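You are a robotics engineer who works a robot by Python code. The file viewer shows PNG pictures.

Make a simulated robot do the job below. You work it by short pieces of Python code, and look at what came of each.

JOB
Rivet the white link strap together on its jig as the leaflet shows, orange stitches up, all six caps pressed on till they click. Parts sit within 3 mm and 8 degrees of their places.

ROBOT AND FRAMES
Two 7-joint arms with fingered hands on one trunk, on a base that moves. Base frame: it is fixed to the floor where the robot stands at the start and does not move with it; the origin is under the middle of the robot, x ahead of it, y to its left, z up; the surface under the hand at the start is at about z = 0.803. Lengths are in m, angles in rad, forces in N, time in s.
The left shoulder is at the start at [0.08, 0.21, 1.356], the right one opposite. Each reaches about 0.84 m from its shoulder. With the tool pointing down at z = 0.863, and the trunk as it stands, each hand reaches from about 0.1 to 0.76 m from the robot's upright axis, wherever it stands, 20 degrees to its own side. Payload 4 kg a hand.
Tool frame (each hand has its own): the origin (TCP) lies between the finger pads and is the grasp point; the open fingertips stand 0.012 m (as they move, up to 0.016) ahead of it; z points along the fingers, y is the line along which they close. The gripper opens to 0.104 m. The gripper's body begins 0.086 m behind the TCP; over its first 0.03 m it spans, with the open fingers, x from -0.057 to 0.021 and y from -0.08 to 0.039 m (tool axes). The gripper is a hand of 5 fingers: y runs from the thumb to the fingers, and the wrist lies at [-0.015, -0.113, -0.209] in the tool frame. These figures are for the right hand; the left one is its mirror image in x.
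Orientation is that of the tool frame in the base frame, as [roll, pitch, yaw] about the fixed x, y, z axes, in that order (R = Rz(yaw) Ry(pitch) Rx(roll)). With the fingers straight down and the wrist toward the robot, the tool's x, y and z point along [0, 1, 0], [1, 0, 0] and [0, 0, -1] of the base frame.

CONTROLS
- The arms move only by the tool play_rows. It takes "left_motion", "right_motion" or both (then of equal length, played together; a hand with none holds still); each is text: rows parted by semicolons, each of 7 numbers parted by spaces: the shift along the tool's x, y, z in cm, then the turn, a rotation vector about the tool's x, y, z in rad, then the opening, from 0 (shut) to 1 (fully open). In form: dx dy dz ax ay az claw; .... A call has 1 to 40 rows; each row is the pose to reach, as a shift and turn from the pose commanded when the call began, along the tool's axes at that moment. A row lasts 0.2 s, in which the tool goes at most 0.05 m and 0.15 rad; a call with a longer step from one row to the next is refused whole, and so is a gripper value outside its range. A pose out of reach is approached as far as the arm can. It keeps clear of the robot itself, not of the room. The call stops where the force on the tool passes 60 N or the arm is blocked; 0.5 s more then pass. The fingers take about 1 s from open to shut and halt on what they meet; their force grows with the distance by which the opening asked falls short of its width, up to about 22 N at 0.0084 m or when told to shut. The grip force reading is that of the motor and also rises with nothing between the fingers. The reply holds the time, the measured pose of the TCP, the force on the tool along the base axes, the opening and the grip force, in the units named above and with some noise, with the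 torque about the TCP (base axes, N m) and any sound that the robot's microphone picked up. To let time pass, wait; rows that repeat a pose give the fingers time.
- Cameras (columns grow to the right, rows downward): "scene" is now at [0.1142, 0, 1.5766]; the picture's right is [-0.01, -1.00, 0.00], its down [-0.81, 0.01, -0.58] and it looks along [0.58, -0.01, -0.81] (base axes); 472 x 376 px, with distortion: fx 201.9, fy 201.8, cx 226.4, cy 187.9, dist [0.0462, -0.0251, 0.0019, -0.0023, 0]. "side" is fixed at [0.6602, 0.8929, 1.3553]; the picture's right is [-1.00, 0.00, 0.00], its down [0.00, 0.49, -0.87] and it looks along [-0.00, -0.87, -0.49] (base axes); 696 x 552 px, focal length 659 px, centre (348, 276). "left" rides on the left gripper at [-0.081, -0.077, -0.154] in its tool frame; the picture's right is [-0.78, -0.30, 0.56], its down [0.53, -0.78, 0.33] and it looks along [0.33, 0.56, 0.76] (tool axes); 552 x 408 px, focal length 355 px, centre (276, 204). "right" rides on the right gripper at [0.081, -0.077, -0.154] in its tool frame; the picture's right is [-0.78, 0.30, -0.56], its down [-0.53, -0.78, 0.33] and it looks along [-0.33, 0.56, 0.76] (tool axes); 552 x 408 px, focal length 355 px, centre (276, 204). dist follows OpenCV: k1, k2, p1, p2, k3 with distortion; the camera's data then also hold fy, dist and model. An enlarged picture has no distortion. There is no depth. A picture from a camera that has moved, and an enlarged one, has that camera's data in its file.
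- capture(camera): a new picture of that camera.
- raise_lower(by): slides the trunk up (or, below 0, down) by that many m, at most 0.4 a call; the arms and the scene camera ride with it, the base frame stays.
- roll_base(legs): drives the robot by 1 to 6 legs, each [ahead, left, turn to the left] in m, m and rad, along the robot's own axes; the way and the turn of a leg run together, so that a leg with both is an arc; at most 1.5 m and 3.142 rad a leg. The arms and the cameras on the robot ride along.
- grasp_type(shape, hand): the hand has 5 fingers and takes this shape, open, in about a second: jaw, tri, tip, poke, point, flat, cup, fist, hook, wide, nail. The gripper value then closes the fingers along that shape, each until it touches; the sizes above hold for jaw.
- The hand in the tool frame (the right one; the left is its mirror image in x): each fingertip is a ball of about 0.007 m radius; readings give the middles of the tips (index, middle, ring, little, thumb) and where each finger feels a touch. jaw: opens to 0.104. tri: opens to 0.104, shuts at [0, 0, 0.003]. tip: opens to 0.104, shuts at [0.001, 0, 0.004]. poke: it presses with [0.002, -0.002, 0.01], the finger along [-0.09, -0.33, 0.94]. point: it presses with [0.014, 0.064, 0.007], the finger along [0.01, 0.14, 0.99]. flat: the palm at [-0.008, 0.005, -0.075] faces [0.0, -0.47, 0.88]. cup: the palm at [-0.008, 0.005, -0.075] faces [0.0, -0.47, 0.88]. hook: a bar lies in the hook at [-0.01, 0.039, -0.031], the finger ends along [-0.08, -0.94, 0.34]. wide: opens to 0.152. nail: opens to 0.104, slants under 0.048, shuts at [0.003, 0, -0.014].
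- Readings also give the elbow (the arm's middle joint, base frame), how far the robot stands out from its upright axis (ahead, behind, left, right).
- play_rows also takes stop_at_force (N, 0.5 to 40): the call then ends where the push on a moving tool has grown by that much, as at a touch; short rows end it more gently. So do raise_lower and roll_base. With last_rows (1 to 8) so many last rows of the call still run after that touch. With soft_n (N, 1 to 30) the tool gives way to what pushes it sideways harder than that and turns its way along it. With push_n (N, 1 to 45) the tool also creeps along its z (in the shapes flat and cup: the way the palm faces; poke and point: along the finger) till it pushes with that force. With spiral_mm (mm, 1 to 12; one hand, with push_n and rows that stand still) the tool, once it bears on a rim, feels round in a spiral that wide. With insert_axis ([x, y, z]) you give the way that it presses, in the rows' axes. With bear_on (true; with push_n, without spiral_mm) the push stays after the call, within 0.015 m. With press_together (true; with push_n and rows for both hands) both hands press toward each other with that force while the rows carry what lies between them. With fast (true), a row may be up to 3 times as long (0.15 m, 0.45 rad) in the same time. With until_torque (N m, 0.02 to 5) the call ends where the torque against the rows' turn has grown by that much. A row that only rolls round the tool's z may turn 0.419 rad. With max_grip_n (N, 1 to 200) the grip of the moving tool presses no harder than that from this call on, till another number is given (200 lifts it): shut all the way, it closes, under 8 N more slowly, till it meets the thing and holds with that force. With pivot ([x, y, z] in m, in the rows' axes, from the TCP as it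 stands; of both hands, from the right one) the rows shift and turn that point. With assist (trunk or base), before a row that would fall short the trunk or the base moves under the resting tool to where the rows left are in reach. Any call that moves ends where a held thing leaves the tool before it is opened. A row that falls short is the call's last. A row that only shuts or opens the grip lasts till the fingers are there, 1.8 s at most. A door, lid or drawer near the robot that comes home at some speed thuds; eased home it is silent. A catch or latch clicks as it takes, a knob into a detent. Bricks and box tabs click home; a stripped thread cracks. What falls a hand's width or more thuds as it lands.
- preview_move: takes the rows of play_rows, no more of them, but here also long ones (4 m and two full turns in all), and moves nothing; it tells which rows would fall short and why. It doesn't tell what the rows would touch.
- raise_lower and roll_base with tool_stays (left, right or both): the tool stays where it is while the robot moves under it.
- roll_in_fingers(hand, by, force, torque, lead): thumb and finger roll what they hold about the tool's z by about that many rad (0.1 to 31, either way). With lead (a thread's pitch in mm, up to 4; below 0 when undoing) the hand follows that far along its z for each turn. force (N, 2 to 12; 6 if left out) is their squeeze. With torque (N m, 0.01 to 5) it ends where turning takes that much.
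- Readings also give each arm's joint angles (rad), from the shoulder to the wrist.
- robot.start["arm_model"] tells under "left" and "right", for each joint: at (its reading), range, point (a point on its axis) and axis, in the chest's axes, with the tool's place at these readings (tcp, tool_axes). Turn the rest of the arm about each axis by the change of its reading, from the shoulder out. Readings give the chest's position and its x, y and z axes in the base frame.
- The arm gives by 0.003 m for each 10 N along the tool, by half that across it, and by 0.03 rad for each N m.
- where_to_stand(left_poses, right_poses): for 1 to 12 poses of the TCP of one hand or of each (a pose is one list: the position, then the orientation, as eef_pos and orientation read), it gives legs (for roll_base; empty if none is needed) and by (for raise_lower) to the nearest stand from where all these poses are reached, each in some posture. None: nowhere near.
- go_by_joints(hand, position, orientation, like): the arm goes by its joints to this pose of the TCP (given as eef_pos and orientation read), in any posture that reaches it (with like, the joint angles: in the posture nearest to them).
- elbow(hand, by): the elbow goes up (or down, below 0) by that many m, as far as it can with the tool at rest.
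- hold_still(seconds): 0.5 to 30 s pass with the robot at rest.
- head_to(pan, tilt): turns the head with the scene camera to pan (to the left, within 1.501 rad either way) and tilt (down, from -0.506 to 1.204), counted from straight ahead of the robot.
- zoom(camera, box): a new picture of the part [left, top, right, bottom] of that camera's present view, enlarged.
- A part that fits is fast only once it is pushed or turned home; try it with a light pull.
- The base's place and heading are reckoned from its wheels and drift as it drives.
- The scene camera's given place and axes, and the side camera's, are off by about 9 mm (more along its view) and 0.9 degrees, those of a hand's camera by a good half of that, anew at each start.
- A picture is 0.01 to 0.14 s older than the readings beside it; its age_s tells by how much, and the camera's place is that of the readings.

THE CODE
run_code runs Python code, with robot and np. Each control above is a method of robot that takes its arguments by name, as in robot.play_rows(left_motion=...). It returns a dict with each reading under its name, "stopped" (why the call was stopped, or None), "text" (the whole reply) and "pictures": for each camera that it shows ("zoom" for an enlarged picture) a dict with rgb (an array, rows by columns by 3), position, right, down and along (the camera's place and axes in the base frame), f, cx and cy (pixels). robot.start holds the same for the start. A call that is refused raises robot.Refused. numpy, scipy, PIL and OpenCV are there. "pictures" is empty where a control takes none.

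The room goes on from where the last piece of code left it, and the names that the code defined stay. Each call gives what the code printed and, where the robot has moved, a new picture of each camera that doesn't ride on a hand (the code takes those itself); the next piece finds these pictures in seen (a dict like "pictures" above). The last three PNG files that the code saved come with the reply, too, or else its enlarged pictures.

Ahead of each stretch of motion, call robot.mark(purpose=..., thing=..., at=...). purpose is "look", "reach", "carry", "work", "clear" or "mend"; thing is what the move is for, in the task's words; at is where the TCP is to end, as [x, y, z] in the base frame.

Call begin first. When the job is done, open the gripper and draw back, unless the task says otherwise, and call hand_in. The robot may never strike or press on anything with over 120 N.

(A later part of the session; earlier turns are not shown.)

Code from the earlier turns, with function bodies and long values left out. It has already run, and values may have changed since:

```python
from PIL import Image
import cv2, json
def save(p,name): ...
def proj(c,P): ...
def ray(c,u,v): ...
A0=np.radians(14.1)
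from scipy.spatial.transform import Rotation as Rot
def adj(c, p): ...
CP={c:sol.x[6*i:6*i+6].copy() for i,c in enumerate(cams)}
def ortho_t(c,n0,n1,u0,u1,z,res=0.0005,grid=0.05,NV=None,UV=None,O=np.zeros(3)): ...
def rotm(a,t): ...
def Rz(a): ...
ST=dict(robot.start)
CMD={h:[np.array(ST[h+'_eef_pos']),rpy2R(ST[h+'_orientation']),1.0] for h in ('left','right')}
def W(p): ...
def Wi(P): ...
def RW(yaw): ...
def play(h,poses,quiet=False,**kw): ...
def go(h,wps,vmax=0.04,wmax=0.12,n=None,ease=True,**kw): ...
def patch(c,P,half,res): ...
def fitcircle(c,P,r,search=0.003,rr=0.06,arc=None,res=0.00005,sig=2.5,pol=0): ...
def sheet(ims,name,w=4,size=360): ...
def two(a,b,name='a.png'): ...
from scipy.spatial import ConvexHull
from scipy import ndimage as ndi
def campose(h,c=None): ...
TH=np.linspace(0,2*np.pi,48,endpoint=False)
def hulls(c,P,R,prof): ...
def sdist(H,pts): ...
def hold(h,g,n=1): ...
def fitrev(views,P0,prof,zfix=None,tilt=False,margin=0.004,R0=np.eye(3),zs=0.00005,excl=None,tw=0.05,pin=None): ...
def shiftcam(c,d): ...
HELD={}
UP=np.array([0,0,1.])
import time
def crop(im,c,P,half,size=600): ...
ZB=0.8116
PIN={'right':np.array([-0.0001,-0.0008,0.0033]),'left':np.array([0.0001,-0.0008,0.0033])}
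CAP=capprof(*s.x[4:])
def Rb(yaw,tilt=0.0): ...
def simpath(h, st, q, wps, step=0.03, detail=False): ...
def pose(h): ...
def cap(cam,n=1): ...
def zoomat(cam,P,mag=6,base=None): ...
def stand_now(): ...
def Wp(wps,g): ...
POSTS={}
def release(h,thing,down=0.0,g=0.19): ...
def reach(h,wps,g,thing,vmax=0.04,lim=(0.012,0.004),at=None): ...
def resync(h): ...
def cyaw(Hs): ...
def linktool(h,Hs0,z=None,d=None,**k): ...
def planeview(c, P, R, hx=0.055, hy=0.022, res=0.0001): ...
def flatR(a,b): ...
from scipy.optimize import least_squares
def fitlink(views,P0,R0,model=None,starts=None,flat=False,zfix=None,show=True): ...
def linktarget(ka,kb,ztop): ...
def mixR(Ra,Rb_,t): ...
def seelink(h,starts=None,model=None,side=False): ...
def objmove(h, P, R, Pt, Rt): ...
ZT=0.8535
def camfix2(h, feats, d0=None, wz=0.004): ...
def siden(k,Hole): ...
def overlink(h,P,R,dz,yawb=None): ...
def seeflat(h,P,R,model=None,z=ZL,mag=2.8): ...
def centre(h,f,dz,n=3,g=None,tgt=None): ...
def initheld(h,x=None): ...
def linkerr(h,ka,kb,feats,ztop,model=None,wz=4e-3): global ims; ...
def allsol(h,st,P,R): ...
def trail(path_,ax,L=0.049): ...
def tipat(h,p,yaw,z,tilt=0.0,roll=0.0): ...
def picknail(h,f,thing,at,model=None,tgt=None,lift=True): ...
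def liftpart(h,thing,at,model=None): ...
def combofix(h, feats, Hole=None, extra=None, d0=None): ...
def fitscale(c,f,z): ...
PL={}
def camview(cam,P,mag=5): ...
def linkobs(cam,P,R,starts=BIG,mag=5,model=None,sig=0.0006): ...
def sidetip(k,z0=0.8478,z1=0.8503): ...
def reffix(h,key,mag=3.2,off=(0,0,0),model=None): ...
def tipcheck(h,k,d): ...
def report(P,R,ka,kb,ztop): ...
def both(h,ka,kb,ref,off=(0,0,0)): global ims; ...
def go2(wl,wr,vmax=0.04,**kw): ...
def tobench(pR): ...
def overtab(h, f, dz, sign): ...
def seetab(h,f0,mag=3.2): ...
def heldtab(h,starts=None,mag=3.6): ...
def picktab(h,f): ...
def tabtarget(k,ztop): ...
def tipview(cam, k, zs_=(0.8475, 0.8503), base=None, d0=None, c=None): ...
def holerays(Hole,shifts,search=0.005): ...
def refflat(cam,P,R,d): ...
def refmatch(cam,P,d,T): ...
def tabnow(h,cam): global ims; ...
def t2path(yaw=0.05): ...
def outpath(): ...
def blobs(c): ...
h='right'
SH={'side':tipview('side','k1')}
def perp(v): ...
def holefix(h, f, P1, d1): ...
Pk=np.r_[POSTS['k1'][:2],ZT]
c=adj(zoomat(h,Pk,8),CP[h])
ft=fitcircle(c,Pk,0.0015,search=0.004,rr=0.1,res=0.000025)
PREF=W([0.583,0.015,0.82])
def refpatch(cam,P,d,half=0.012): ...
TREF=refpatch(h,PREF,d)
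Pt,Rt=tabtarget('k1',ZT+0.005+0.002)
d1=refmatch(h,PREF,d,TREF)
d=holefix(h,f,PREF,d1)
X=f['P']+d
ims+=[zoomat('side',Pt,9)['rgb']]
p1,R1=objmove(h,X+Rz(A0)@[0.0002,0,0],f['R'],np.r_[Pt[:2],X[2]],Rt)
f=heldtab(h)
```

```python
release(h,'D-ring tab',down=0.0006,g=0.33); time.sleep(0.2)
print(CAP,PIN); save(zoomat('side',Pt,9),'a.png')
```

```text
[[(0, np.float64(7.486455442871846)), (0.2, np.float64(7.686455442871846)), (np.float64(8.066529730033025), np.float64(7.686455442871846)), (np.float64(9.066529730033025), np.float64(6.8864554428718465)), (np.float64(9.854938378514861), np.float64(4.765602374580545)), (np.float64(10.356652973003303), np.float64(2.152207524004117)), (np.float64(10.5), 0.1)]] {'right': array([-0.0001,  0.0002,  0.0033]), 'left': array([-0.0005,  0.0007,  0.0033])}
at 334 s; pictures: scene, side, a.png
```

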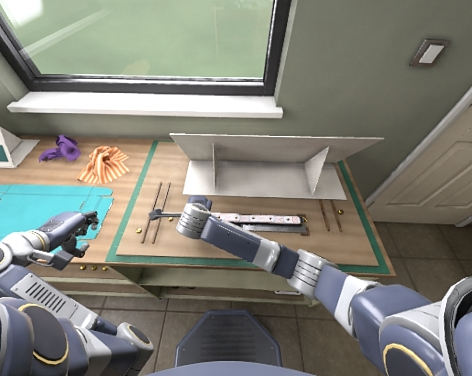

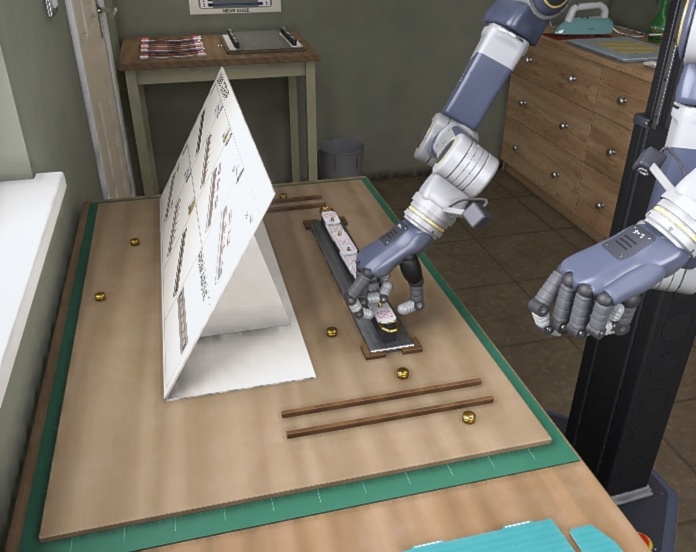

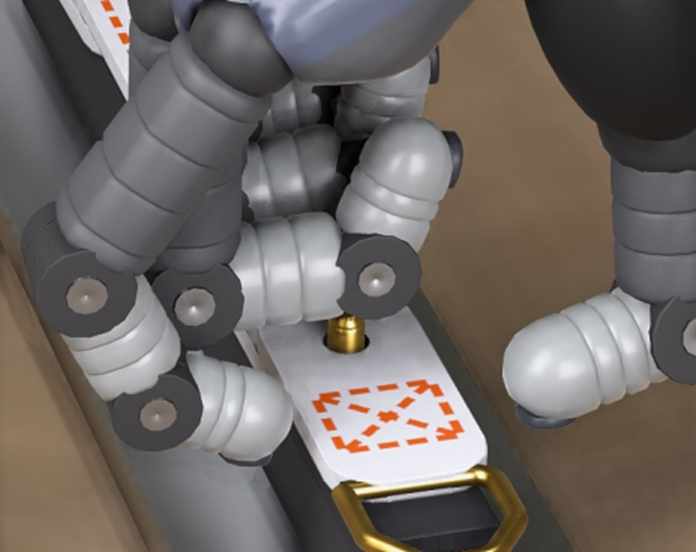

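```python
def fingerhulls(h,c,pR=None,grow=0.0006):
    p,R=pR or campose(h); t=ST[h+'_fingertips']; out=[]; nail=ST[h+'_shape']=='nail'
    for idx,r,d in ((0,0.0068,[0,0.93,-0.37] if nail else [0,0.55,-0.83]),(4,0.0083,[0,-0.96,-0.28] if nail else [0,-0.33,-0.94])):
        pts=[]
        for s in (0,0.025):
            C=p+R@(np.array(t[idx])+s*np.array(d)); q=proj(c,C); rp=(r+grow+s*0.06)*c['f']/((C-c['position'])@c['along'])
            pts.append(q+rp*np.c_[np.cos(TH),np.sin(TH)])
        q=np.vstack(pts); out.append((ConvexHull(q),q))
    return out
CIN={'right':np.array([0.0022,-0.0011,-0.0067]),'left':np.array([-0.0024,-0.0011,-0.0067])}
def sidecap(P):
    c=camview('side',P+0.005*UP,10)
    for mg in (0.007,0.0015): f=fitrev([c],P,CAP,zfix=ZB,margin=mg); P=f['P']
    ims.append(f['ims'][0]); print('   cap',np.round(Wi(P),4),'med %.2f'%f['med']); return P
CAPS={}; ims=[]
for k,p in (('C1',(0.56,0.155)),('C2',(0.61,0.055)),('C3',(0.6785,-0.061)),('C4',(1.0066,-0.244)),('C5',(0.958,-0.426))): CAPS[k]=sidecap(W([*p,ZB]))
CAPS['C6']=W([0.664,-0.566,ZB]); sheet(ims,'a.png',w=5,size=280)
def overcap(h,P,yaw,dz): R=Rb(yaw); return Wi(P)-R@CIN[h]+[0,0,dz],R
h='right'; resync(h); p0=Wi(CMD[h][0]); Rn=Rz(-A0)@CMD[h][1]
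for yaw in (1.0,1.15,1.3):
    pc,Rc=overcap(h,CAPS['C3'],yaw,0.018)
    w=[(p0+[0,0,0.026],Rn),(pc+[-0.025,0.005,0.05],mixR(Rn,Rc,0.7)),(pc+[0,0,0.02],Rc),(pc,Rc)]
    m,q=simpath(h,stand_now(),np.array(ST[h+'_joint angles']),w+[(pc-[0,0,0.018],Rc)]); print(yaw,m,np.round(q,2))
c=camview('side',W([0.66,-0.06,0.815]),4); Image.fromarray(ortho_t(c,0.6,0.76,-0.16,0.05,ZB+0.002,res=0.00025,grid=0.02,NV=Rz(A0)[:,0],UV=Rz(A0)[:,1],O=W(np.zeros(3)))).save('b.png')
```

```text
cap [0.5603 0.1548 0.8116] med 0.05
   cap [0.6103 0.0548 0.8116] med 0.06
   cap [ 0.6785 -0.0605  0.8116] med 0.07
   cap [ 1.0066 -0.2442  0.8116] med 0.07
   cap [ 0.9583 -0.4258  0.8116] med 0.07
1.0 {'leaf': 0.075, 'sill': 0.298, 'wall': 0.336, 'guss': 0.022, 'jm': 0.543, 'err': 0.0, 'table': 0.076} [ 0.08  0.74 -1.05  1.11  0.72 -0.9  -0.17]
1.15 {'leaf': 0.059, 'sill': 0.299, 'wall': 0.337, 'guss': 0.019, 'jm': 0.543, 'err': 0.0, 'table': 0.076} [ 0.08  0.77 -1.04  1.05  0.89 -0.91 -0.41]
1.3 {'leaf': 0.043, 'sill': 0.3, 'wall': 0.34, 'guss': 0.016, 'jm': 0.543, 'err': 0.0, 'table': 0.076} [ 0.06  0.81 -1.03  0.98  1.04 -0.94 -0.64]
at 334 s; pictures: a.png, b.png
```

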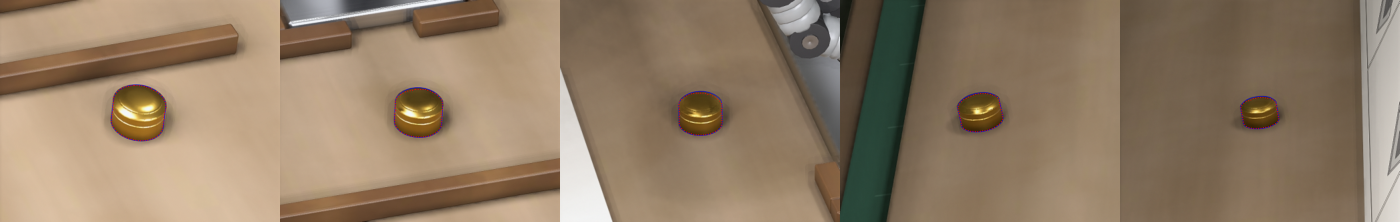

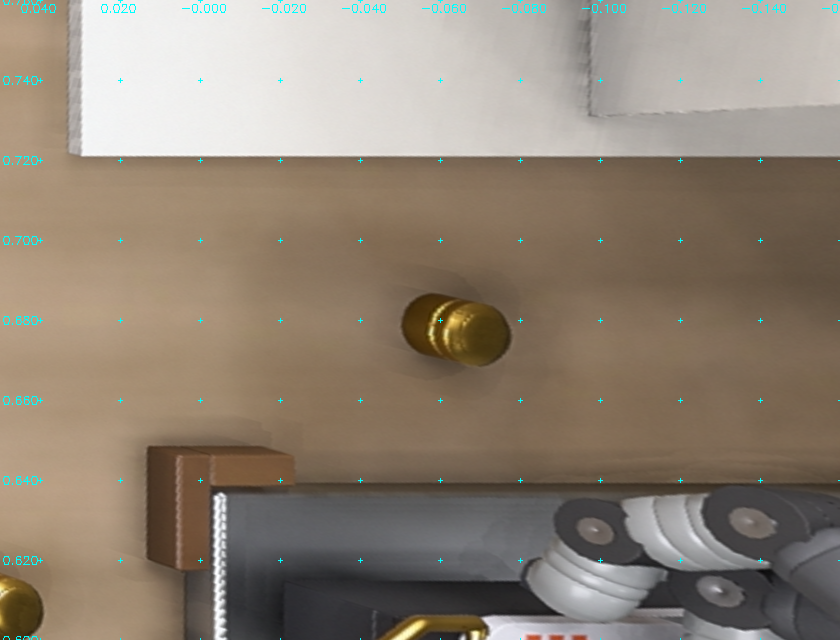

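```python
pc,Rc=overcap(h,CAPS['C3'],1.1,0.018)
w=[(p0+[0,0,0.026],Rn),(pc+[-0.025,0.005,0.052],mixR(Rn,Rc,0.7)),(pc+[-0.002,0,0.024],Rc),(pc,Rc)]
reach(h,w,0.26,'cap',vmax=0.035,at=pc-[0,0,0.018])
def seecap(h,P,onboard=False,mag=4.5):
    p_,R_=campose(h); zt=(p_[2]+pose(h)[0][2])/2 if not onboard else ZB+CIN[h][2]; dz=zt-p_[2]
    a=shiftcam(adj(zoomat(h,P+0.005*UP,mag),CP[h]),dz*UP); p_=p_+dz*UP; fh=fingerhulls(h,a,(p_,R_),grow=0.0008)
    for mg in (0.006,0.0015): f=fitrev([a],P,CAP,zfix=ZB,excl=[fh],margin=mg); P=f['P']
    f['T']=R_.T@(P-p_); f['dyaw']=0; f['im']=crop(f['ims'][0],a,P+0.006*UP,0.028)
    print('   cap',np.round(Wi(P),4),'dz %.1f'%(dz*1000),'in tool',np.round(f['T']*1000,2),'med %.2f'%f['med']); return f
f=seecap(h,CAPS['C3']); two(f['im'],zoomat('side',f['P']+0.01*UP,6))
```

```text
{'leaf': 0.066, 'sill': 0.3, 'wall': 0.337, 'guss': 0.024, 'jm': 0.543, 'err': 0.0, 'table': 0.076}
right t 337.0 bench [ 0.6815 -0.0614  0.822 ] rot [-2.000e-03  1.000e-03  1.106e+00] err [ 0.8 -0.7 -0.9] gap 0.0272 gf 0.2 F [-1.0, -0.2, 1.0] stop None
   q [0.099, 0.773, -1.044, 1.122, 0.829, -0.953, -0.305] tips [0.0024, 0.021, -0.0134] [0.0024, -0.0213, -0.0161] chest z 1.2347
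    ["right joints allow a turn about the tool's z of: [2.269, -1.047]"]
   cap [ 0.6814 -0.0582  0.8116] dz 0.5 in tool [2.04 1.23 9.87] med 0.09
at 337 s; pictures: scene, side, a.png
```

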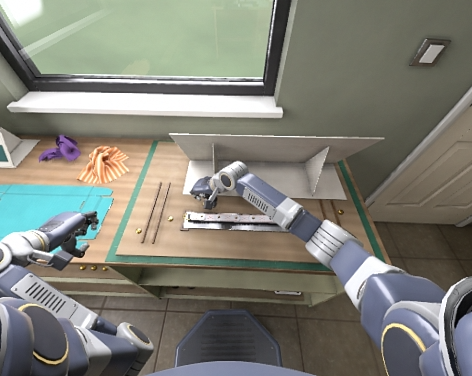

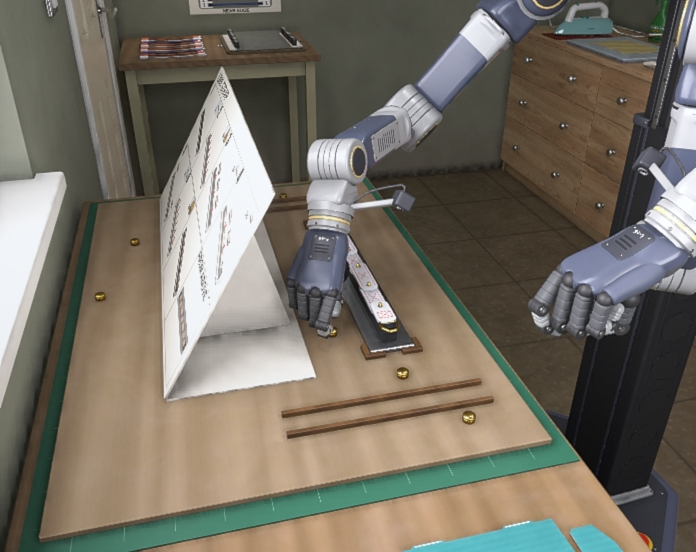

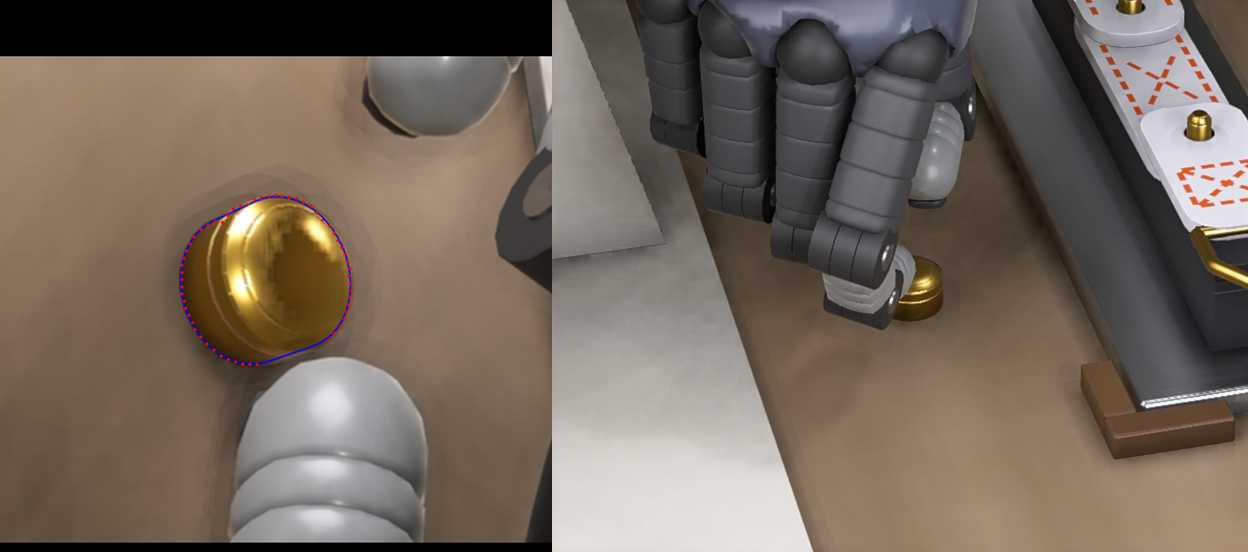

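```python
CIN['right'][1]=-0.0008; CIN['left'][1]=-0.0008
def downcap(h,f):
    centre(h,f,f['T'][2]-CIN[h][2]-0.003,n=4,tgt=CIN[h]); f=seecap(h,f['P'])
    e=(f['T']-CIN[h])*[1,1,0]; p0,R0_,g=CMD[h]; dz=f['T'][2]-CIN[h][2]
    if np.linalg.norm(e)<0.0004: e*=0
    r=play(h,[(p0+R0_@(e*min(1,2*t)+[0,0,(dz-0.0005)*min(1,t)]),R0_,g) for t in (0.3,0.7,1,1,1)],push_n=2)
    if h+'_touch' not in r['text']: r=play(h,hold(h,g,3),push_n=2)
    time.sleep(0.2); return seecap(h,f['P'],onboard=True)
f=downcap(h,f); two(f['im'],zoomat('side',f['P']+0.01*UP,8))
```

```text
right t 338.1 bench [ 0.6828 -0.0576  0.8093] rot [-0.003  0.     1.106] err [ 0.5  1.3 -0. ] gap 0.0272 gf 0.1 F [-0.1, -0.5, 0.7] stop None
   q [0.08, 0.764, -1.042, 1.086, 0.827, -0.918, -0.318] tips [0.0024, 0.021, -0.0134] [0.0024, -0.0213, -0.0161] chest z 1.2347
    ["right joints allow a turn about the tool's z of: [2.269, -1.047]"]
   cap [ 0.6808 -0.0591  0.8116] dz 0.8 in tool [ 0.35 -1.86 -3.06] med 0.08
right t 339.3 bench [ 0.6836 -0.0593  0.8053] rot [ 0.002 -0.005  1.105] err [0. 0. 0.] gap 0.0279 gf 0.0 F [-0.3, 1.0, 3.1] stop None
   q [0.082, 0.759, -1.04, 1.072, 0.834, -0.904, -0.333] tips [0.0024, 0.021, -0.0134] [0.0024, -0.0213, -0.0161] chest z 1.2347
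    ['right_touch: [[0.0055, 0.0158, -0.0069], -, -, -, -]', "right joints allow a turn about the tool's z of: [2.269, -1.047]"]
   cap [ 0.6806 -0.0594  0.8116] dz 0.4 in tool [ 2.46 -1.18 -6.71] med 0.08
at 339 s; pictures: scene, side, a.png
```

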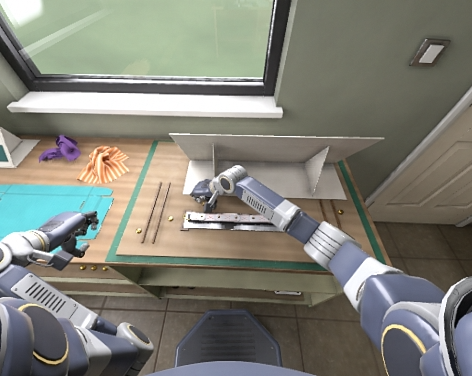

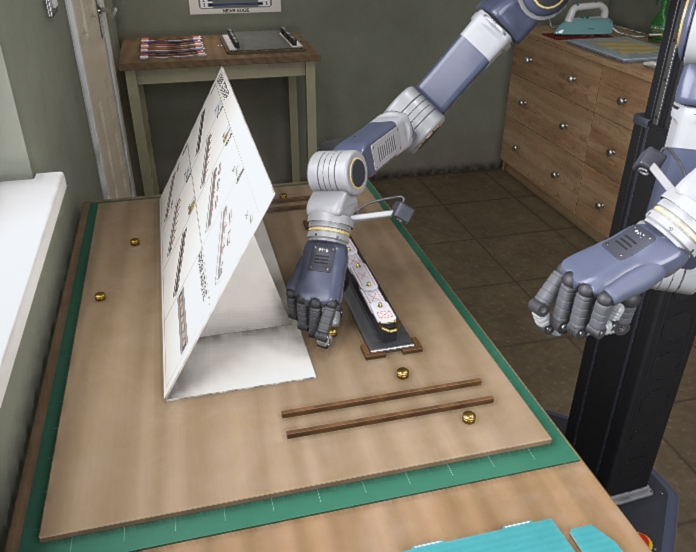

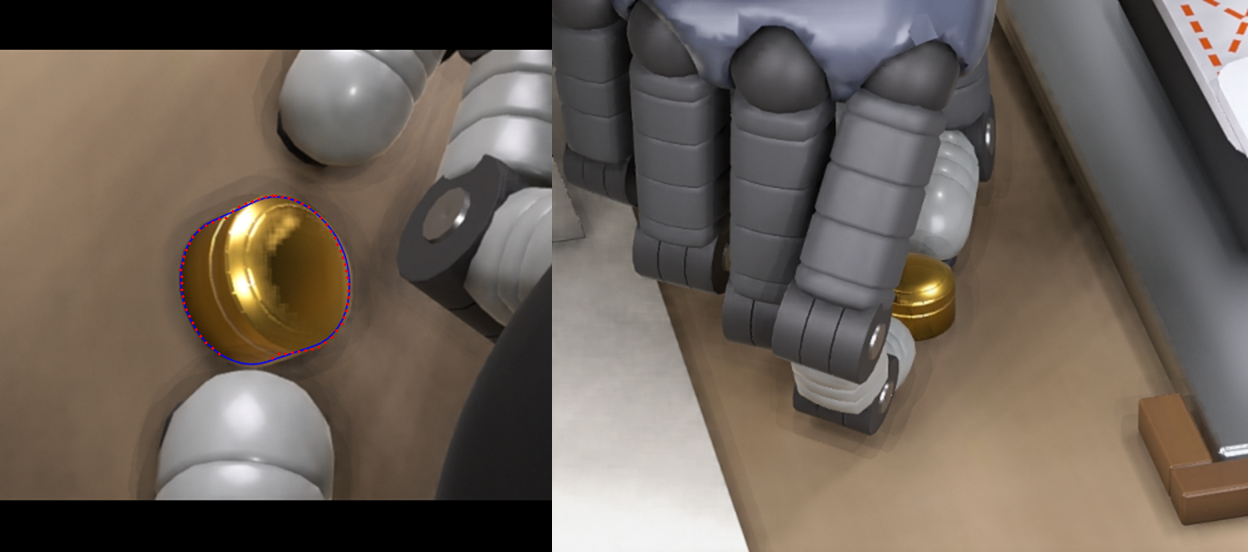

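```python
r=play(h,hold(h,0.0,6),push_n=3.5,max_grip_n=5)
def heldcap(h,P0=None,R0=None,side=False,d=None,mag=5):
    p_,R_=campose(h); d=np.zeros(3) if d is None else d; p_=p_+d
    P=p_+R_@HELD[h][0] if P0 is None else P0; R=R_@HELD[h][1] if R0 is None else R0
    a=shiftcam(adj(zoomat(h,P-d+0.005*UP,mag),CP[h]),d); fh=fingerhulls(h,a,(p_,R_),grow=0.0003); V=[a]; ex=[[fh[1]]]
    if side: V.append(shiftcam(adj(zoomat('side',P+0.005*UP,10),CP['side']),SH['side'])); ex.append(None)
    t=ST[h+'_fingertips']; mid=p_+R_@((np.array(t[0])+np.array(t[4]))/2)
    pin=None if side else (lambda P_,R__: [0.6*1000*(R_[:,1]@(P_+0.0075*R__[:,2]-mid))*0.5, 0.3*1000*(R_[:,2]@(P_+0.0075*R__[:,2]-mid))*0.5])
    for mg in (0.004,0.0012): f=fitrev(V,P,CAP,tilt=True,R0=R,excl=ex,margin=mg,tw=0.3,pin=pin); P,R=f['P'],f['R']
    HELD[h]=(R_.T@(P-p_),R_.T@R); f['im']=np.hstack([crop(im,c,P+0.005*UP,0.02,500) for im,c in zip(f['ims'],V)])
    print('   cap',np.round(Wi(P),4),'in tool',np.round(HELD[h][0]*1000,2),'tilt',np.round(f['tilt'][:2],3),'med %.2f'%f['med']); return f
p_,R_=campose(h); HELD[h]=(f['T'].copy(),R_.T); f=heldcap(h); im1=f['im']
robot.mark(purpose='carry',thing='cap',at=list(np.r_[POSTS['k3'][:2],0.845])); p0,R0_,_=CMD[h]
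play(h,[(p0+UP*z,R0_,0) for z in (0.004,0.012,0.02,0.028)]); time.sleep(0.3)
f=heldcap(h); sheet([im1,f['im'],zoomat('side',f['P'],8)['rgb']],'a.png',size=480)
```

```text
right t 341.2 bench [ 0.6838 -0.0594  0.8054] rot [ 0.002 -0.005  1.105] err [0. 0. 0.] gap 0.0123 gf 5.0 F [-0.2, 0.4, 2.9] stop None
   q [0.082, 0.759, -1.04, 1.072, 0.834, -0.906, -0.333] tips [0.0034, 0.0112, -0.0136] [0.0028, -0.014, -0.0148] chest z 1.2347
    ['right_touch: [[0.0033, 0.0111, -0.0106], -, -, -, [0.0033, -0.0088, -0.0149]]', "right joints allow a turn about the tool's z of: [2.269, -1.047]"]
   cap [ 0.6787 -0.0594  0.8133] in tool [ 4.3  -1.98 -8.73] tilt [0.073 0.084] med 0.07
right t 342.4 bench [ 0.6831 -0.0604  0.8306] rot [-2.000e-03 -1.000e-03  1.104e+00] err [-0.5 -1.1 -2.8] gap 0.0114 gf 5.2 F [-0.1, 0.5, 1.7] stop None
   q [0.096, 0.785, -1.028, 1.138, 0.824, -0.977, -0.295] tips [0.0034, 0.0112, -0.0136] [0.0028, -0.014, -0.0148] chest z 1.2347
    ['right_touch: [[0.0033, 0.0067, -0.0137], -, -, -, [0.0033, -0.0085, -0.0153]]', "right joints allow a turn about the tool's z of: [2.269, -1.047]"]
   cap [ 0.6795 -0.0598  0.8383] in tool [ 3.9  -1.79 -7.89] tilt [0.076 0.116] med 0.06
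at 342 s; pictures: scene, side, a.png
```

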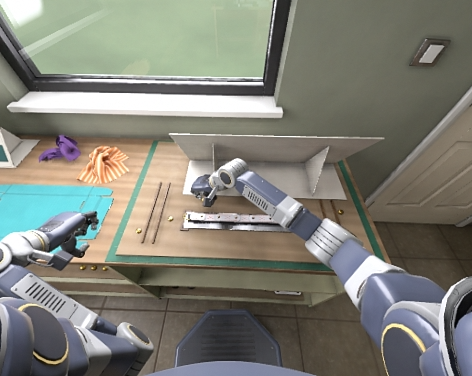

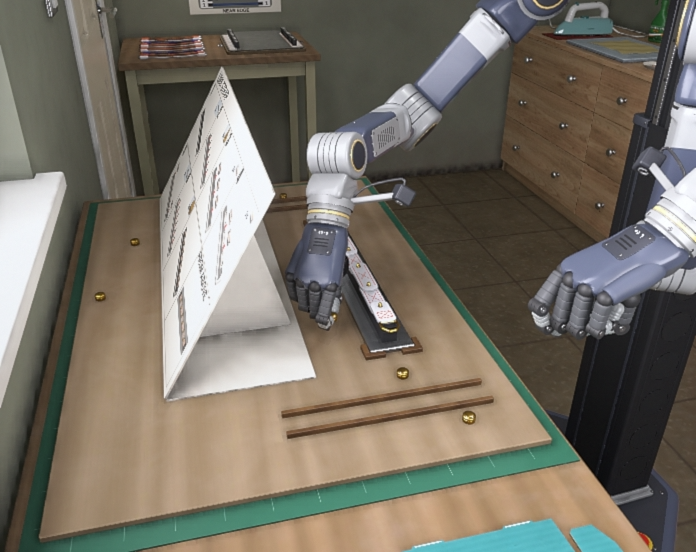

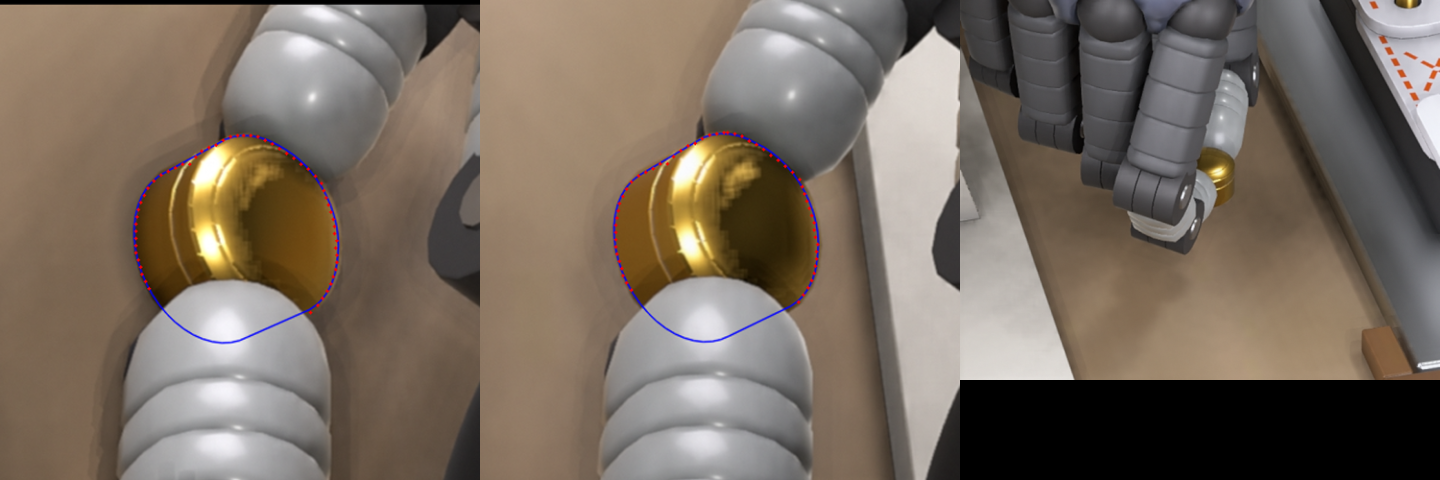

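```python
resync(h); k='k3'
def captarget(h,k,hov,yaw):
    # tool pose that holds the cap upright, its bottom hov above the post's tip
    z=HELD[h][1][:,2]; R0=RW(yaw); v=R0@z; ax=np.cross(v,UP); s=np.linalg.norm(ax); R1=(rotm(ax/s,np.arcsin(s)) if s>1e-6 else np.eye(3))@R0
    return np.r_[POSTS[k][:2],ZT+hov]-R1@HELD[h][0],R1
pt,Rtt=captarget(h,k,0.009,0.15); Rend=Rz(-A0)@Rtt; Rn=Rz(-A0)@CMD[h][1]; p0=Wi(CMD[h][0])
w=[(p0+[-0.012,-0.003,0.03],mixR(Rn,Rend,0.15)),((0.625,-0.12,0.876),mixR(Rn,Rend,0.7)),(Wi(pt)+[0,0.012,0.012],Rend),(Wi(pt),Rend)]
m=simpath(h,stand_now(),np.array(ST[h+'_joint angles']),w)[0]; print(m); assert m['leaf']>0.015 and m['err']<0.002 and m['guss']>0.01
go(h,Wp(w,0),vmax=0.032); time.sleep(0.35)
ims=[]; SH['side']=tipview('side',k); d=reffix(h,'k2'); two(cap(h),zoomat('side',np.r_[POSTS[k][:2],ZT+0.005],8),'b.png')
f=heldcap(h,side=True,d=d); print('cap - tip',np.round(Rz(-A0)@(f['P']-np.r_[POSTS[k][:2],ZT])*1000,2)); Image.fromarray(f['im']).save('a.png'); sheet(ims,'c.png')
```

```text
{'leaf': 0.067, 'sill': 0.299, 'wall': 0.337, 'guss': 0.026, 'jm': 0.694, 'err': 0.0, 'table': 0.078}
right t 345.2 bench [ 0.6092 -0.1842  0.8568] rot [-0.012 -0.137  0.145] err [-0.8 -0.2  1.8] gap 0.0114 gf 5.0 F [-1.3, 0.2, -0.2] stop None
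   q [0.442, 0.101, -1.093, 1.848, -0.353, -1.244, 0.59] tips [0.0034, 0.0112, -0.0136] [0.0028, -0.014, -0.0148] chest z 1.2341
    ['right_touch: [[0.0028, 0.0073, -0.014], -, -, -, [0.0034, -0.0085, -0.0153]]', "right joints allow a turn about the tool's z of: [1.222, -4.189]"]
    side k3 lateral -0.32 up 0.27 width 5.85
   link [ 0.6084 -0.1519  0.8469] yaw 0.003 x up 0.1 y up -0.2 deg n 24 e 0.050
   ref shift [-1.57  1.67  2.81] turn [ 0.01 -0.05  0.4 ]
   cap [ 0.6054 -0.1775  0.865 ] in tool [ 3.   -0.96 -6.92] tilt [-0.184  0.146] med 0.22
cap - tip [-1.14  3.12 11.55]
at 345 s; pictures: scene, side, b.png, a.png, c.png
```

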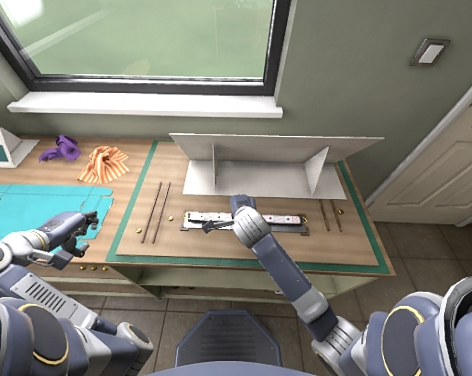

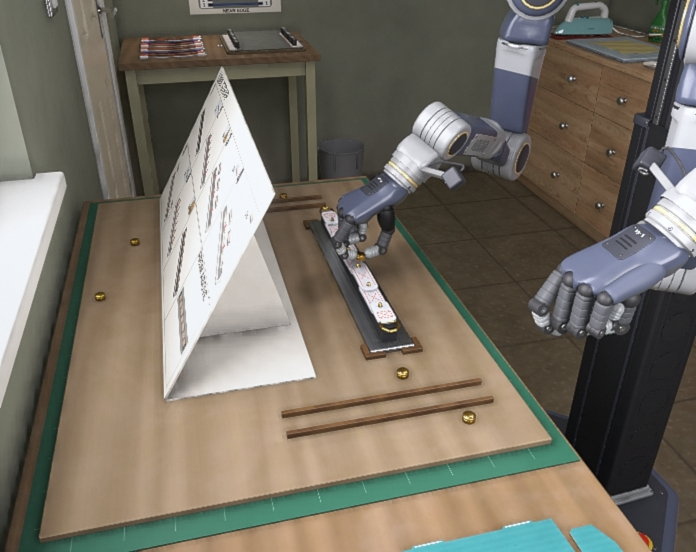

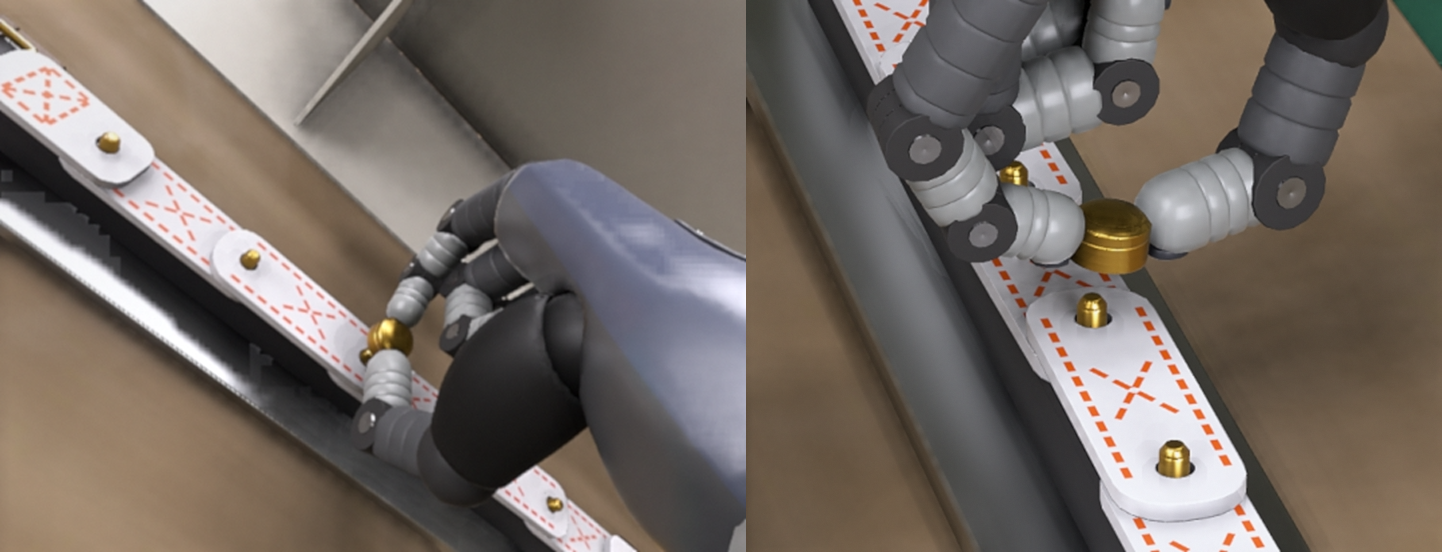

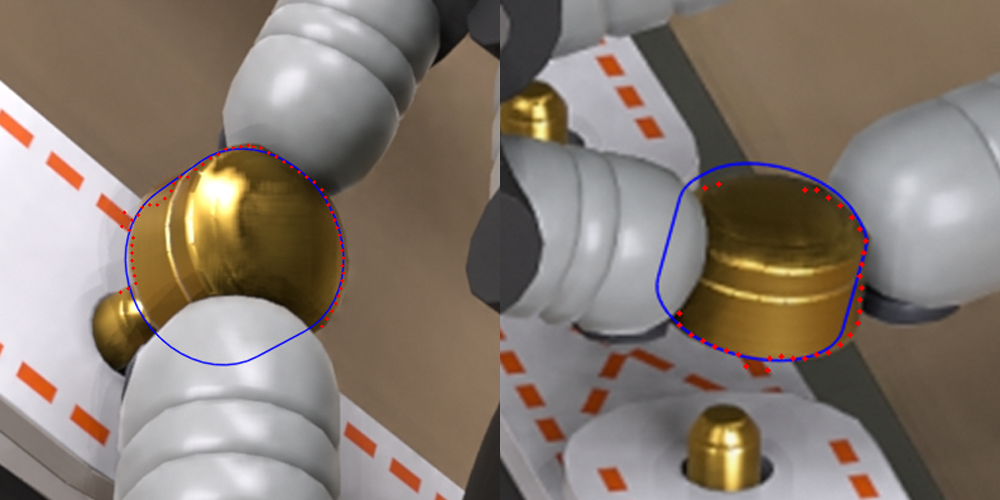

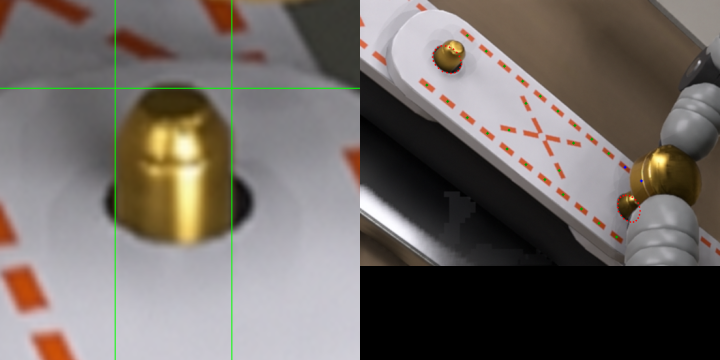

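```python
for kk,z in (('k1',0.8446),('k3',0.8446),('k5',0.8446),('k2',0.8491),('k4',0.8491),('k6',0.8491)): PL[kk]=(np.r_[PL[kk][0][:2],z],PL[kk][1])
P=f['P']; a=adj(zoomat(h,P+0.005*UP-d,6),CP[h]); b=adj(zoomat('side',P+0.005*UP,12),CP['side'])
Image.fromarray(np.hstack([crop(a['rgb'],a,P+0.005*UP-d,0.014,700),crop(b['rgb'],b,P+0.004*UP,0.014,700)])).save('a.png')
```

```text
at 345 s; pictures: a.png
```

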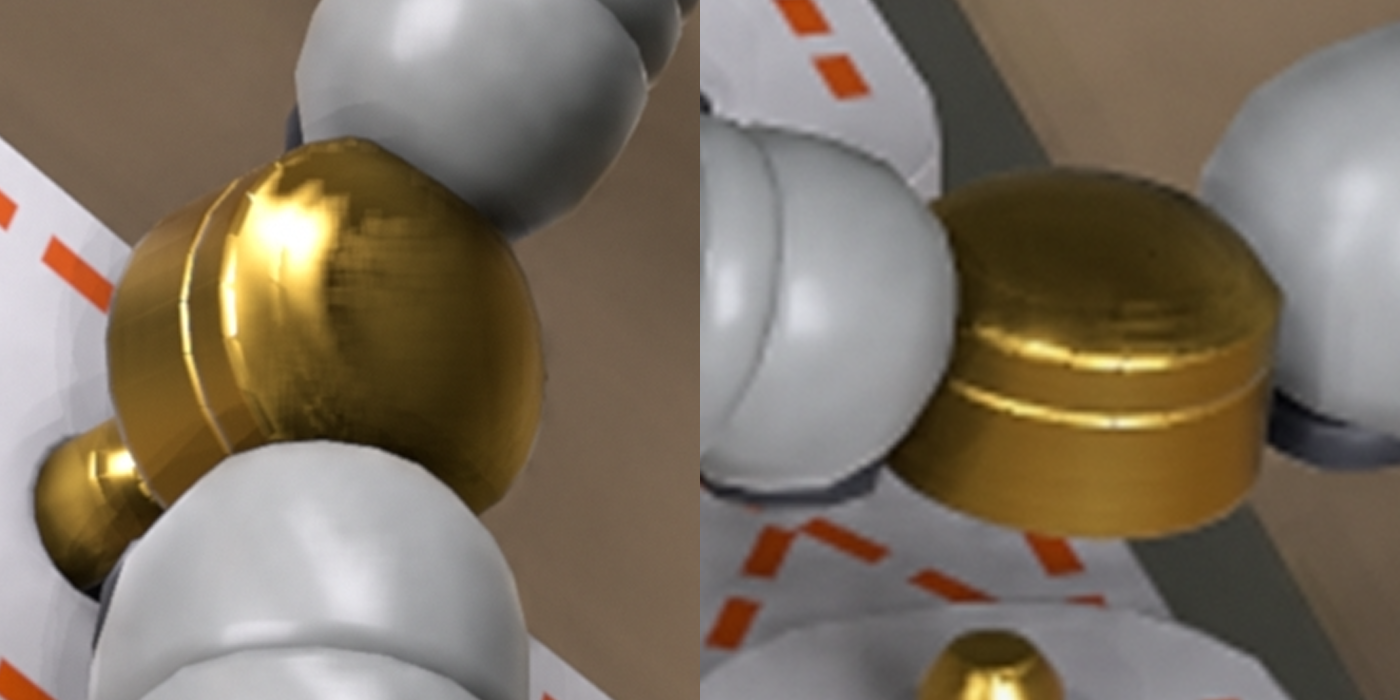

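```python
CP_=np.array(CAP[0],float)*1e-3; GZ=[0.0054]
def goldness(rgb):
    f=cv2.GaussianBlur(rgb.astype(np.float32),(0,0),0.7); r,g,b=f[...,0],f[...,1],f[...,2]; s=r+g+b+12
    return np.clip(((g-b)/s-1.2*np.maximum(0,(r-g)/s-0.19)-0.04)/0.17,0,1),np.log(g+20)
def samp(im,q): return ndi.map_coordinates(im,[q[...,1]-0.5,q[...,0]-0.5],order=1,mode='nearest')
TH2=np.radians(np.arange(0,360,5.))
def cappts(c,P,R,G,L,search):
    # model points (cap frame), picture normals, measured offsets in mm
    pts=np.vstack([np.c_[r*np.cos(TH2),r*np.sin(TH2),np.full(len(TH2),z)] for z,r in CP_]); q=proj(c,P+pts@R.T); v=ConvexHull(q).vertices; sc=c['f']/((P-c['position'])@c['along'])
    X=[];N=[]
    for i,j in zip(v,np.roll(v,-1)):
        e=q[j]-q[i]; l=np.linalg.norm(e); n=np.array([e[1],-e[0]])/l
        if n@(q[i]-q.mean(0))<0: n=-n
        k=int(np.ceil(l/sc/0.0006))
        if l/sc<0.0002: continue
        for t in (np.arange(k)+0.5)/k: X.append(pts[i]*(1-t)+pts[j]*t); N.append(n)
    X=np.array(X);N=np.array(N); q=proj(c,P+X@R.T); t=np.arange(-search-0.0006,search+0.0006,0.00003); g=samp(G,q[:,None]+N[:,None]*t[None,:,None]*sc)
    w=12; cs=np.cumsum(g,1); st=((cs[:,w:-w]-cs[:,:-2*w])-(cs[:,2*w:]-cs[:,w:-w]))/w; tt=t[w:-w]+0.000015; i=st.argmax(1); ok=(st.max(1)>0.35)&(i>0)&(i<len(tt)-1)
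    out=[(X[ok],N[ok],q[ok]+N[ok]*(tt[i[ok]]*sc)[:,None],np.ones(ok.sum()))]
    Xg=np.c_[0.0077*np.cos(TH2),0.0077*np.sin(TH2),np.full(len(TH2),GZ[0])]; Wg=P+Xg@R.T; vis=np.einsum('ij,ij->i',(Xg*[1,1,0])@R.T/0.0077,(c['position']-Wg)/np.linalg.norm(c['position']-P))>0.2; Xg=Xg[vis]
    q=proj(c,P+Xg@R.T); tg=proj(c,P+(Xg@Rz(0.02).T)@R.T)-q; tg/=np.linalg.norm(tg,axis=1)[:,None]; n=np.c_[tg[:,1],-tg[:,0]]; s_=min(search,0.0008); t=np.arange(-s_-0.00036,s_+0.00036,0.00003)
    Q=q[:,None]+n[:,None]*t[None,:,None]*sc; l=ndi.gaussian_filter1d(samp(L,Q),1.5,axis=1); rid=l[:,12:-12]-np.maximum(l[:,:-24],l[:,24:]); i=rid.argmax(1); ok=(rid.max(1)>0.12)&(samp(G,Q).mean(1)>0.6)
    out.append((Xg[ok],n[ok],q[ok]+n[ok]*(t[12:-12][i[ok]]*sc)[:,None],np.zeros(ok.sum())))
    return [np.concatenate(x) for x in zip(*out)]+[sc]
def fitcap(views,P,R,excl=None,tw=0.6,upright=False):
    GL=[goldness(c['rgb']) for c in views]; Ps=[P.copy() for c in views]; Rp=R.copy()
    for search,s in ((0.003,0.8),(0.002,0.4),(0.001,0.2),(0.0006,0.1),(0.0005,0.07)):
        D=[]
        for vi,(c,(G,L),Pv) in enumerate(zip(views,GL,Ps)):
            X,N,Q,kind,sc=cappts(c,Pv,R,G,L,search); ok=np.ones(len(X),bool) if search<0.0015 else kind>0
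            if excl and excl[vi]: ok&=sdist(excl[vi],Q)>0
            D.append((X[ok],N[ok],Q[ok],sc))
        def un(v):
            Rn=Rot.from_rotvec([v[0]*.1,v[1]*.1,0]).as_matrix()@R; return Rn,[Pv+0.005*(R[:,2]-Rn[:,2])+(v[2+2*i]*c['right']+v[3+2*i]*c['down'])*0.001 for i,(c,Pv) in enumerate(zip(views,Ps))]
        def res(v):
            Rn,Pn=un(v); return np.concatenate([((proj(c,Pv+X@Rn.T)-Q)*N).sum(1)/sc*1000 for c,Pv,(X,N,Q,sc) in zip(views,Pn,D)])
        def rr(v):
            r=res(v); return np.r_[np.sign(r)*s*np.sqrt(np.log1p((r/s)**2)),(un(v)[0][:2,2]-Rp[:2,2])*(tw if search<0.0015 and not upright else 100)]
        v=least_squares(rr,np.zeros(2+2*len(views)),diff_step=None,x_scale=1.0,max_nfev=30).x; e=res(v); R,Ps=un(v)
    ims_=[]
    for c,Pv,(X,N,Q,sc) in zip(views,Ps,D):
        im=crop(c['rgb'],c,Pv+0.005*UP,0.014,500).copy(); u0=proj(c,Pv+0.005*UP); k=250/(0.014*c['f']/np.linalg.norm(Pv+0.005*UP-c['position']))
        for hh,q in hulls(c,Pv,R,CAP): cv2.polylines(im,[np.round(((q[hh.vertices]-u0)*k+250)*16).astype(np.int32)],True,(0,0,255),1,cv2.LINE_AA,4)
        for q in (Q-u0)*k+250: cv2.circle(im,(int(q[0]),int(q[1])),1,(255,0,0),-1)
        ims_.append(im)
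    return dict(R=R,Ps=Ps,tilt=Rz(-A0)@R[:,2],im=np.hstack(ims_),med=float(np.median(np.abs(e))),n=[len(x[0]) for x in D],views=views)
c=camview('side',CAPS['C2']+0.005*UP,10)
for gz in (0.005,0.0054,0.0058,0.0062):
    GZ[0]=gz; g=fitcap([c],CAPS['C2'],np.eye(3),upright=True); G,L=goldness(c['rgb']); X,N,Q,kind,sc=cappts(c,g['Ps'][0],g['R'],G,L,0.001); k0=kind==0
    dz=(proj(c,g['Ps'][0]+X[k0]+[0,0,0.001])-proj(c,g['Ps'][0]+X[k0])); print(gz,g['med'],k0.sum(),gz*1000+np.median(((Q[k0]-proj(c,g['Ps'][0]+X[k0]))*N[k0]).sum(1)/(dz*N[k0]).sum(1)))
Image.fromarray(g['im']).save('a.png')
```

```text
0.005 0.05661618176293033 28 5.473448220881429
0.0054 0.04538872852251387 26 5.459256066971289
0.0058 0.05016849062351712 26 5.5059296298663565
0.0062 0.05069949081223156 25 5.514068503319455
at 345 s; pictures: a.png
```

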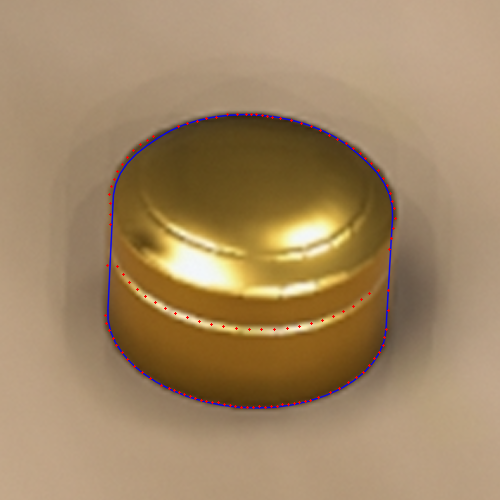

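```python
GZ[0]=0.00547
for kk in ('C1','C2'):
    g=fitcap([camview('side',CAPS[kk]+0.005*UP,10)],CAPS[kk],np.eye(3)); print(kk,np.round(g['tilt'],3),g['med'])
def tri2(f):
    A=np.zeros((3,3)); b=np.zeros(3); Ms=[]
    for c,Pv in zip(f['views'],f['Ps']): M=perp(Pv-c['position']); A+=M; b+=M@Pv; Ms.append((M,Pv))
    X=np.linalg.solve(A,b); return X,[round(float(np.linalg.norm(M@(X-Pv)))*1000,2) for M,Pv in Ms]
def heldcap2(h,d,P=None,R=None):
    p_,R_=campose(h); p_=p_+d; P=p_+R_@HELD[h][0] if P is None else P; R=R_@HELD[h][1] if R is None else R
    a=shiftcam(adj(zoomat(h,P-d+0.005*UP,6),CP[h]),d); b=shiftcam(adj(zoomat('side',P+0.005*UP,12),CP['side']),SH['side'])
    f=fitcap([a,b],P,R,excl=[[fingerhulls(h,a,(p_,R_),grow=0.0)[1]],None]); f['P'],res=tri2(f); HELD[h]=(R_.T@(f['P']-p_),R_.T@f['R'])
    print('   cap in tool',np.round(HELD[h][0]*1000,2),'tilt',np.round(f['tilt'][:2],3),'med %.3f'%f['med'],f['n'],'rays',res); return f
ims=[]; d=reffix(h,'k2'); f=heldcap2(h,d,f['P'],Rz(A0)@rotm([0,1,0],-0.1)); print('cap - tip',np.round(Rz(-A0)@(f['P']-np.r_[POSTS[k][:2],ZT])*1000,2)); Image.fromarray(f['im']).save('a.png'); tipcheck(h,'k2',d)
```

```text
C1 [-0.002 -0.005  1.   ] 0.030068484568867022
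C2 [-0.001 -0.006  1.   ] 0.024204846561870667
   link [ 0.6085 -0.1519  0.8468] yaw 0.003 x up 0.1 y up -0.2 deg n 24 e 0.053
   ref shift [-1.6   1.67  2.26] turn [ 0.02 -0.07  0.41]
   cap in tool [ 3.77 -1.36 -7.37] tilt [-0.103  0.024] med 0.062 [101, 97] rays [0.29, 0.29]
cap - tip [-1.73  3.82 11.38]
   tip k2 [1.15 1.34]
at 345 s; pictures: a.png
```

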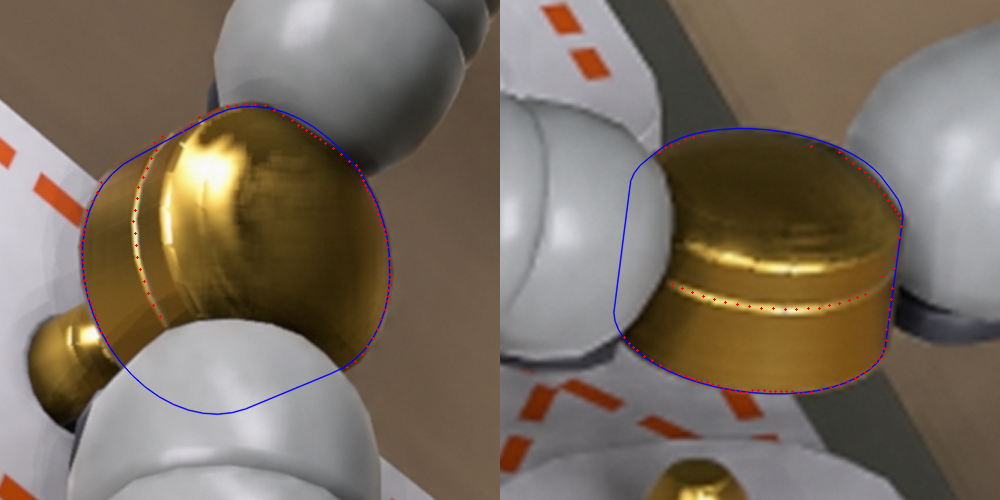

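```python
for kk,z in (('k1',0.8443),('k3',0.8443),('k5',0.8443),('k2',0.8485),('k4',0.8485),('k6',0.8485)): PL[kk]=(np.r_[PL[kk][0][:2],z],PL[kk][1])
PL['k2']=(PL['k2'][0]+Rz(A0)@[-0.00055,-0.0004,0],PL['k2'][1])
def capnow(h,k,ref,off=(0,0,0),model=None):
    global ims
    ims=[]; d=reffix(h,ref,off=off,model=model); f=heldcap2(h,d); f['e']=f['P']-np.r_[POSTS[k][:2],ZT]; print('   cap - tip',np.round(Rz(-A0)@f['e']*1000,2)); Image.fromarray(f['im']).save('a.png'); return f
def capmove(h,f,k,hov,level=True):
    z=f['R'][:,2]; ax=np.cross(z,UP); s=np.linalg.norm(ax); Rt=(rotm(ax/s,np.arcsin(s)) if level and s>0.015 else np.eye(3))@f['R']
    return objmove(h,f['P'],f['R'],np.r_[POSTS[k][:2],ZT+hov],Rt)
f=capnow(h,k,'k2'); p1,R1=capmove(h,f,k,0.002); go(h,[(p1,R1,0)],n=4); time.sleep(0.35)
f=capnow(h,k,'k2')
```

```text
link [ 0.6084 -0.152   0.8469] yaw 0.003 x up 0.1 y up -0.2 deg n 24 e 0.052
   ref shift [-2.13  1.28  1.64] turn [ 0.02 -0.06  0.41]
   cap in tool [ 3.54 -1.21 -7.37] tilt [-0.1    0.022] med 0.064 [100, 99] rays [0.04, 0.04]
   cap - tip [-2.09  3.23 10.79]
right t 346.5 bench [ 0.6108 -0.1873  0.8475] rot [ 0.019 -0.039  0.147] err [-0.5 -0.2  1.6] gap 0.0114 gf 4.9 F [0.1, 0.4, 0.6] stop None
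   q [0.428, 0.183, -1.058, 1.812, -0.197, -1.312, 0.586] tips [0.0034, 0.0112, -0.0136] [0.0028, -0.014, -0.0148] chest z 1.2341
    ['right_touch: [[0.0024, 0.0076, -0.0141], -, -, -, [0.0033, -0.0074, -0.0146]]', "right joints allow a turn about the tool's z of: [1.222, -3.84]"]
   link [ 0.6077 -0.1538  0.8476] yaw 0.005 x up -0.1 y up -0.0 deg n 25 e 0.061
   ref shift [-1.37  3.07  0.88] turn [-0.12  0.13  0.52]
   cap in tool [ 3.52 -1.05 -7.03] tilt [-0.016 -0.026] med 0.079 [96, 91] rays [0.13, 0.13]
   cap - tip [ 0.91 -0.27  1.61]
at 346 s; pictures: scene, side, a.png
```

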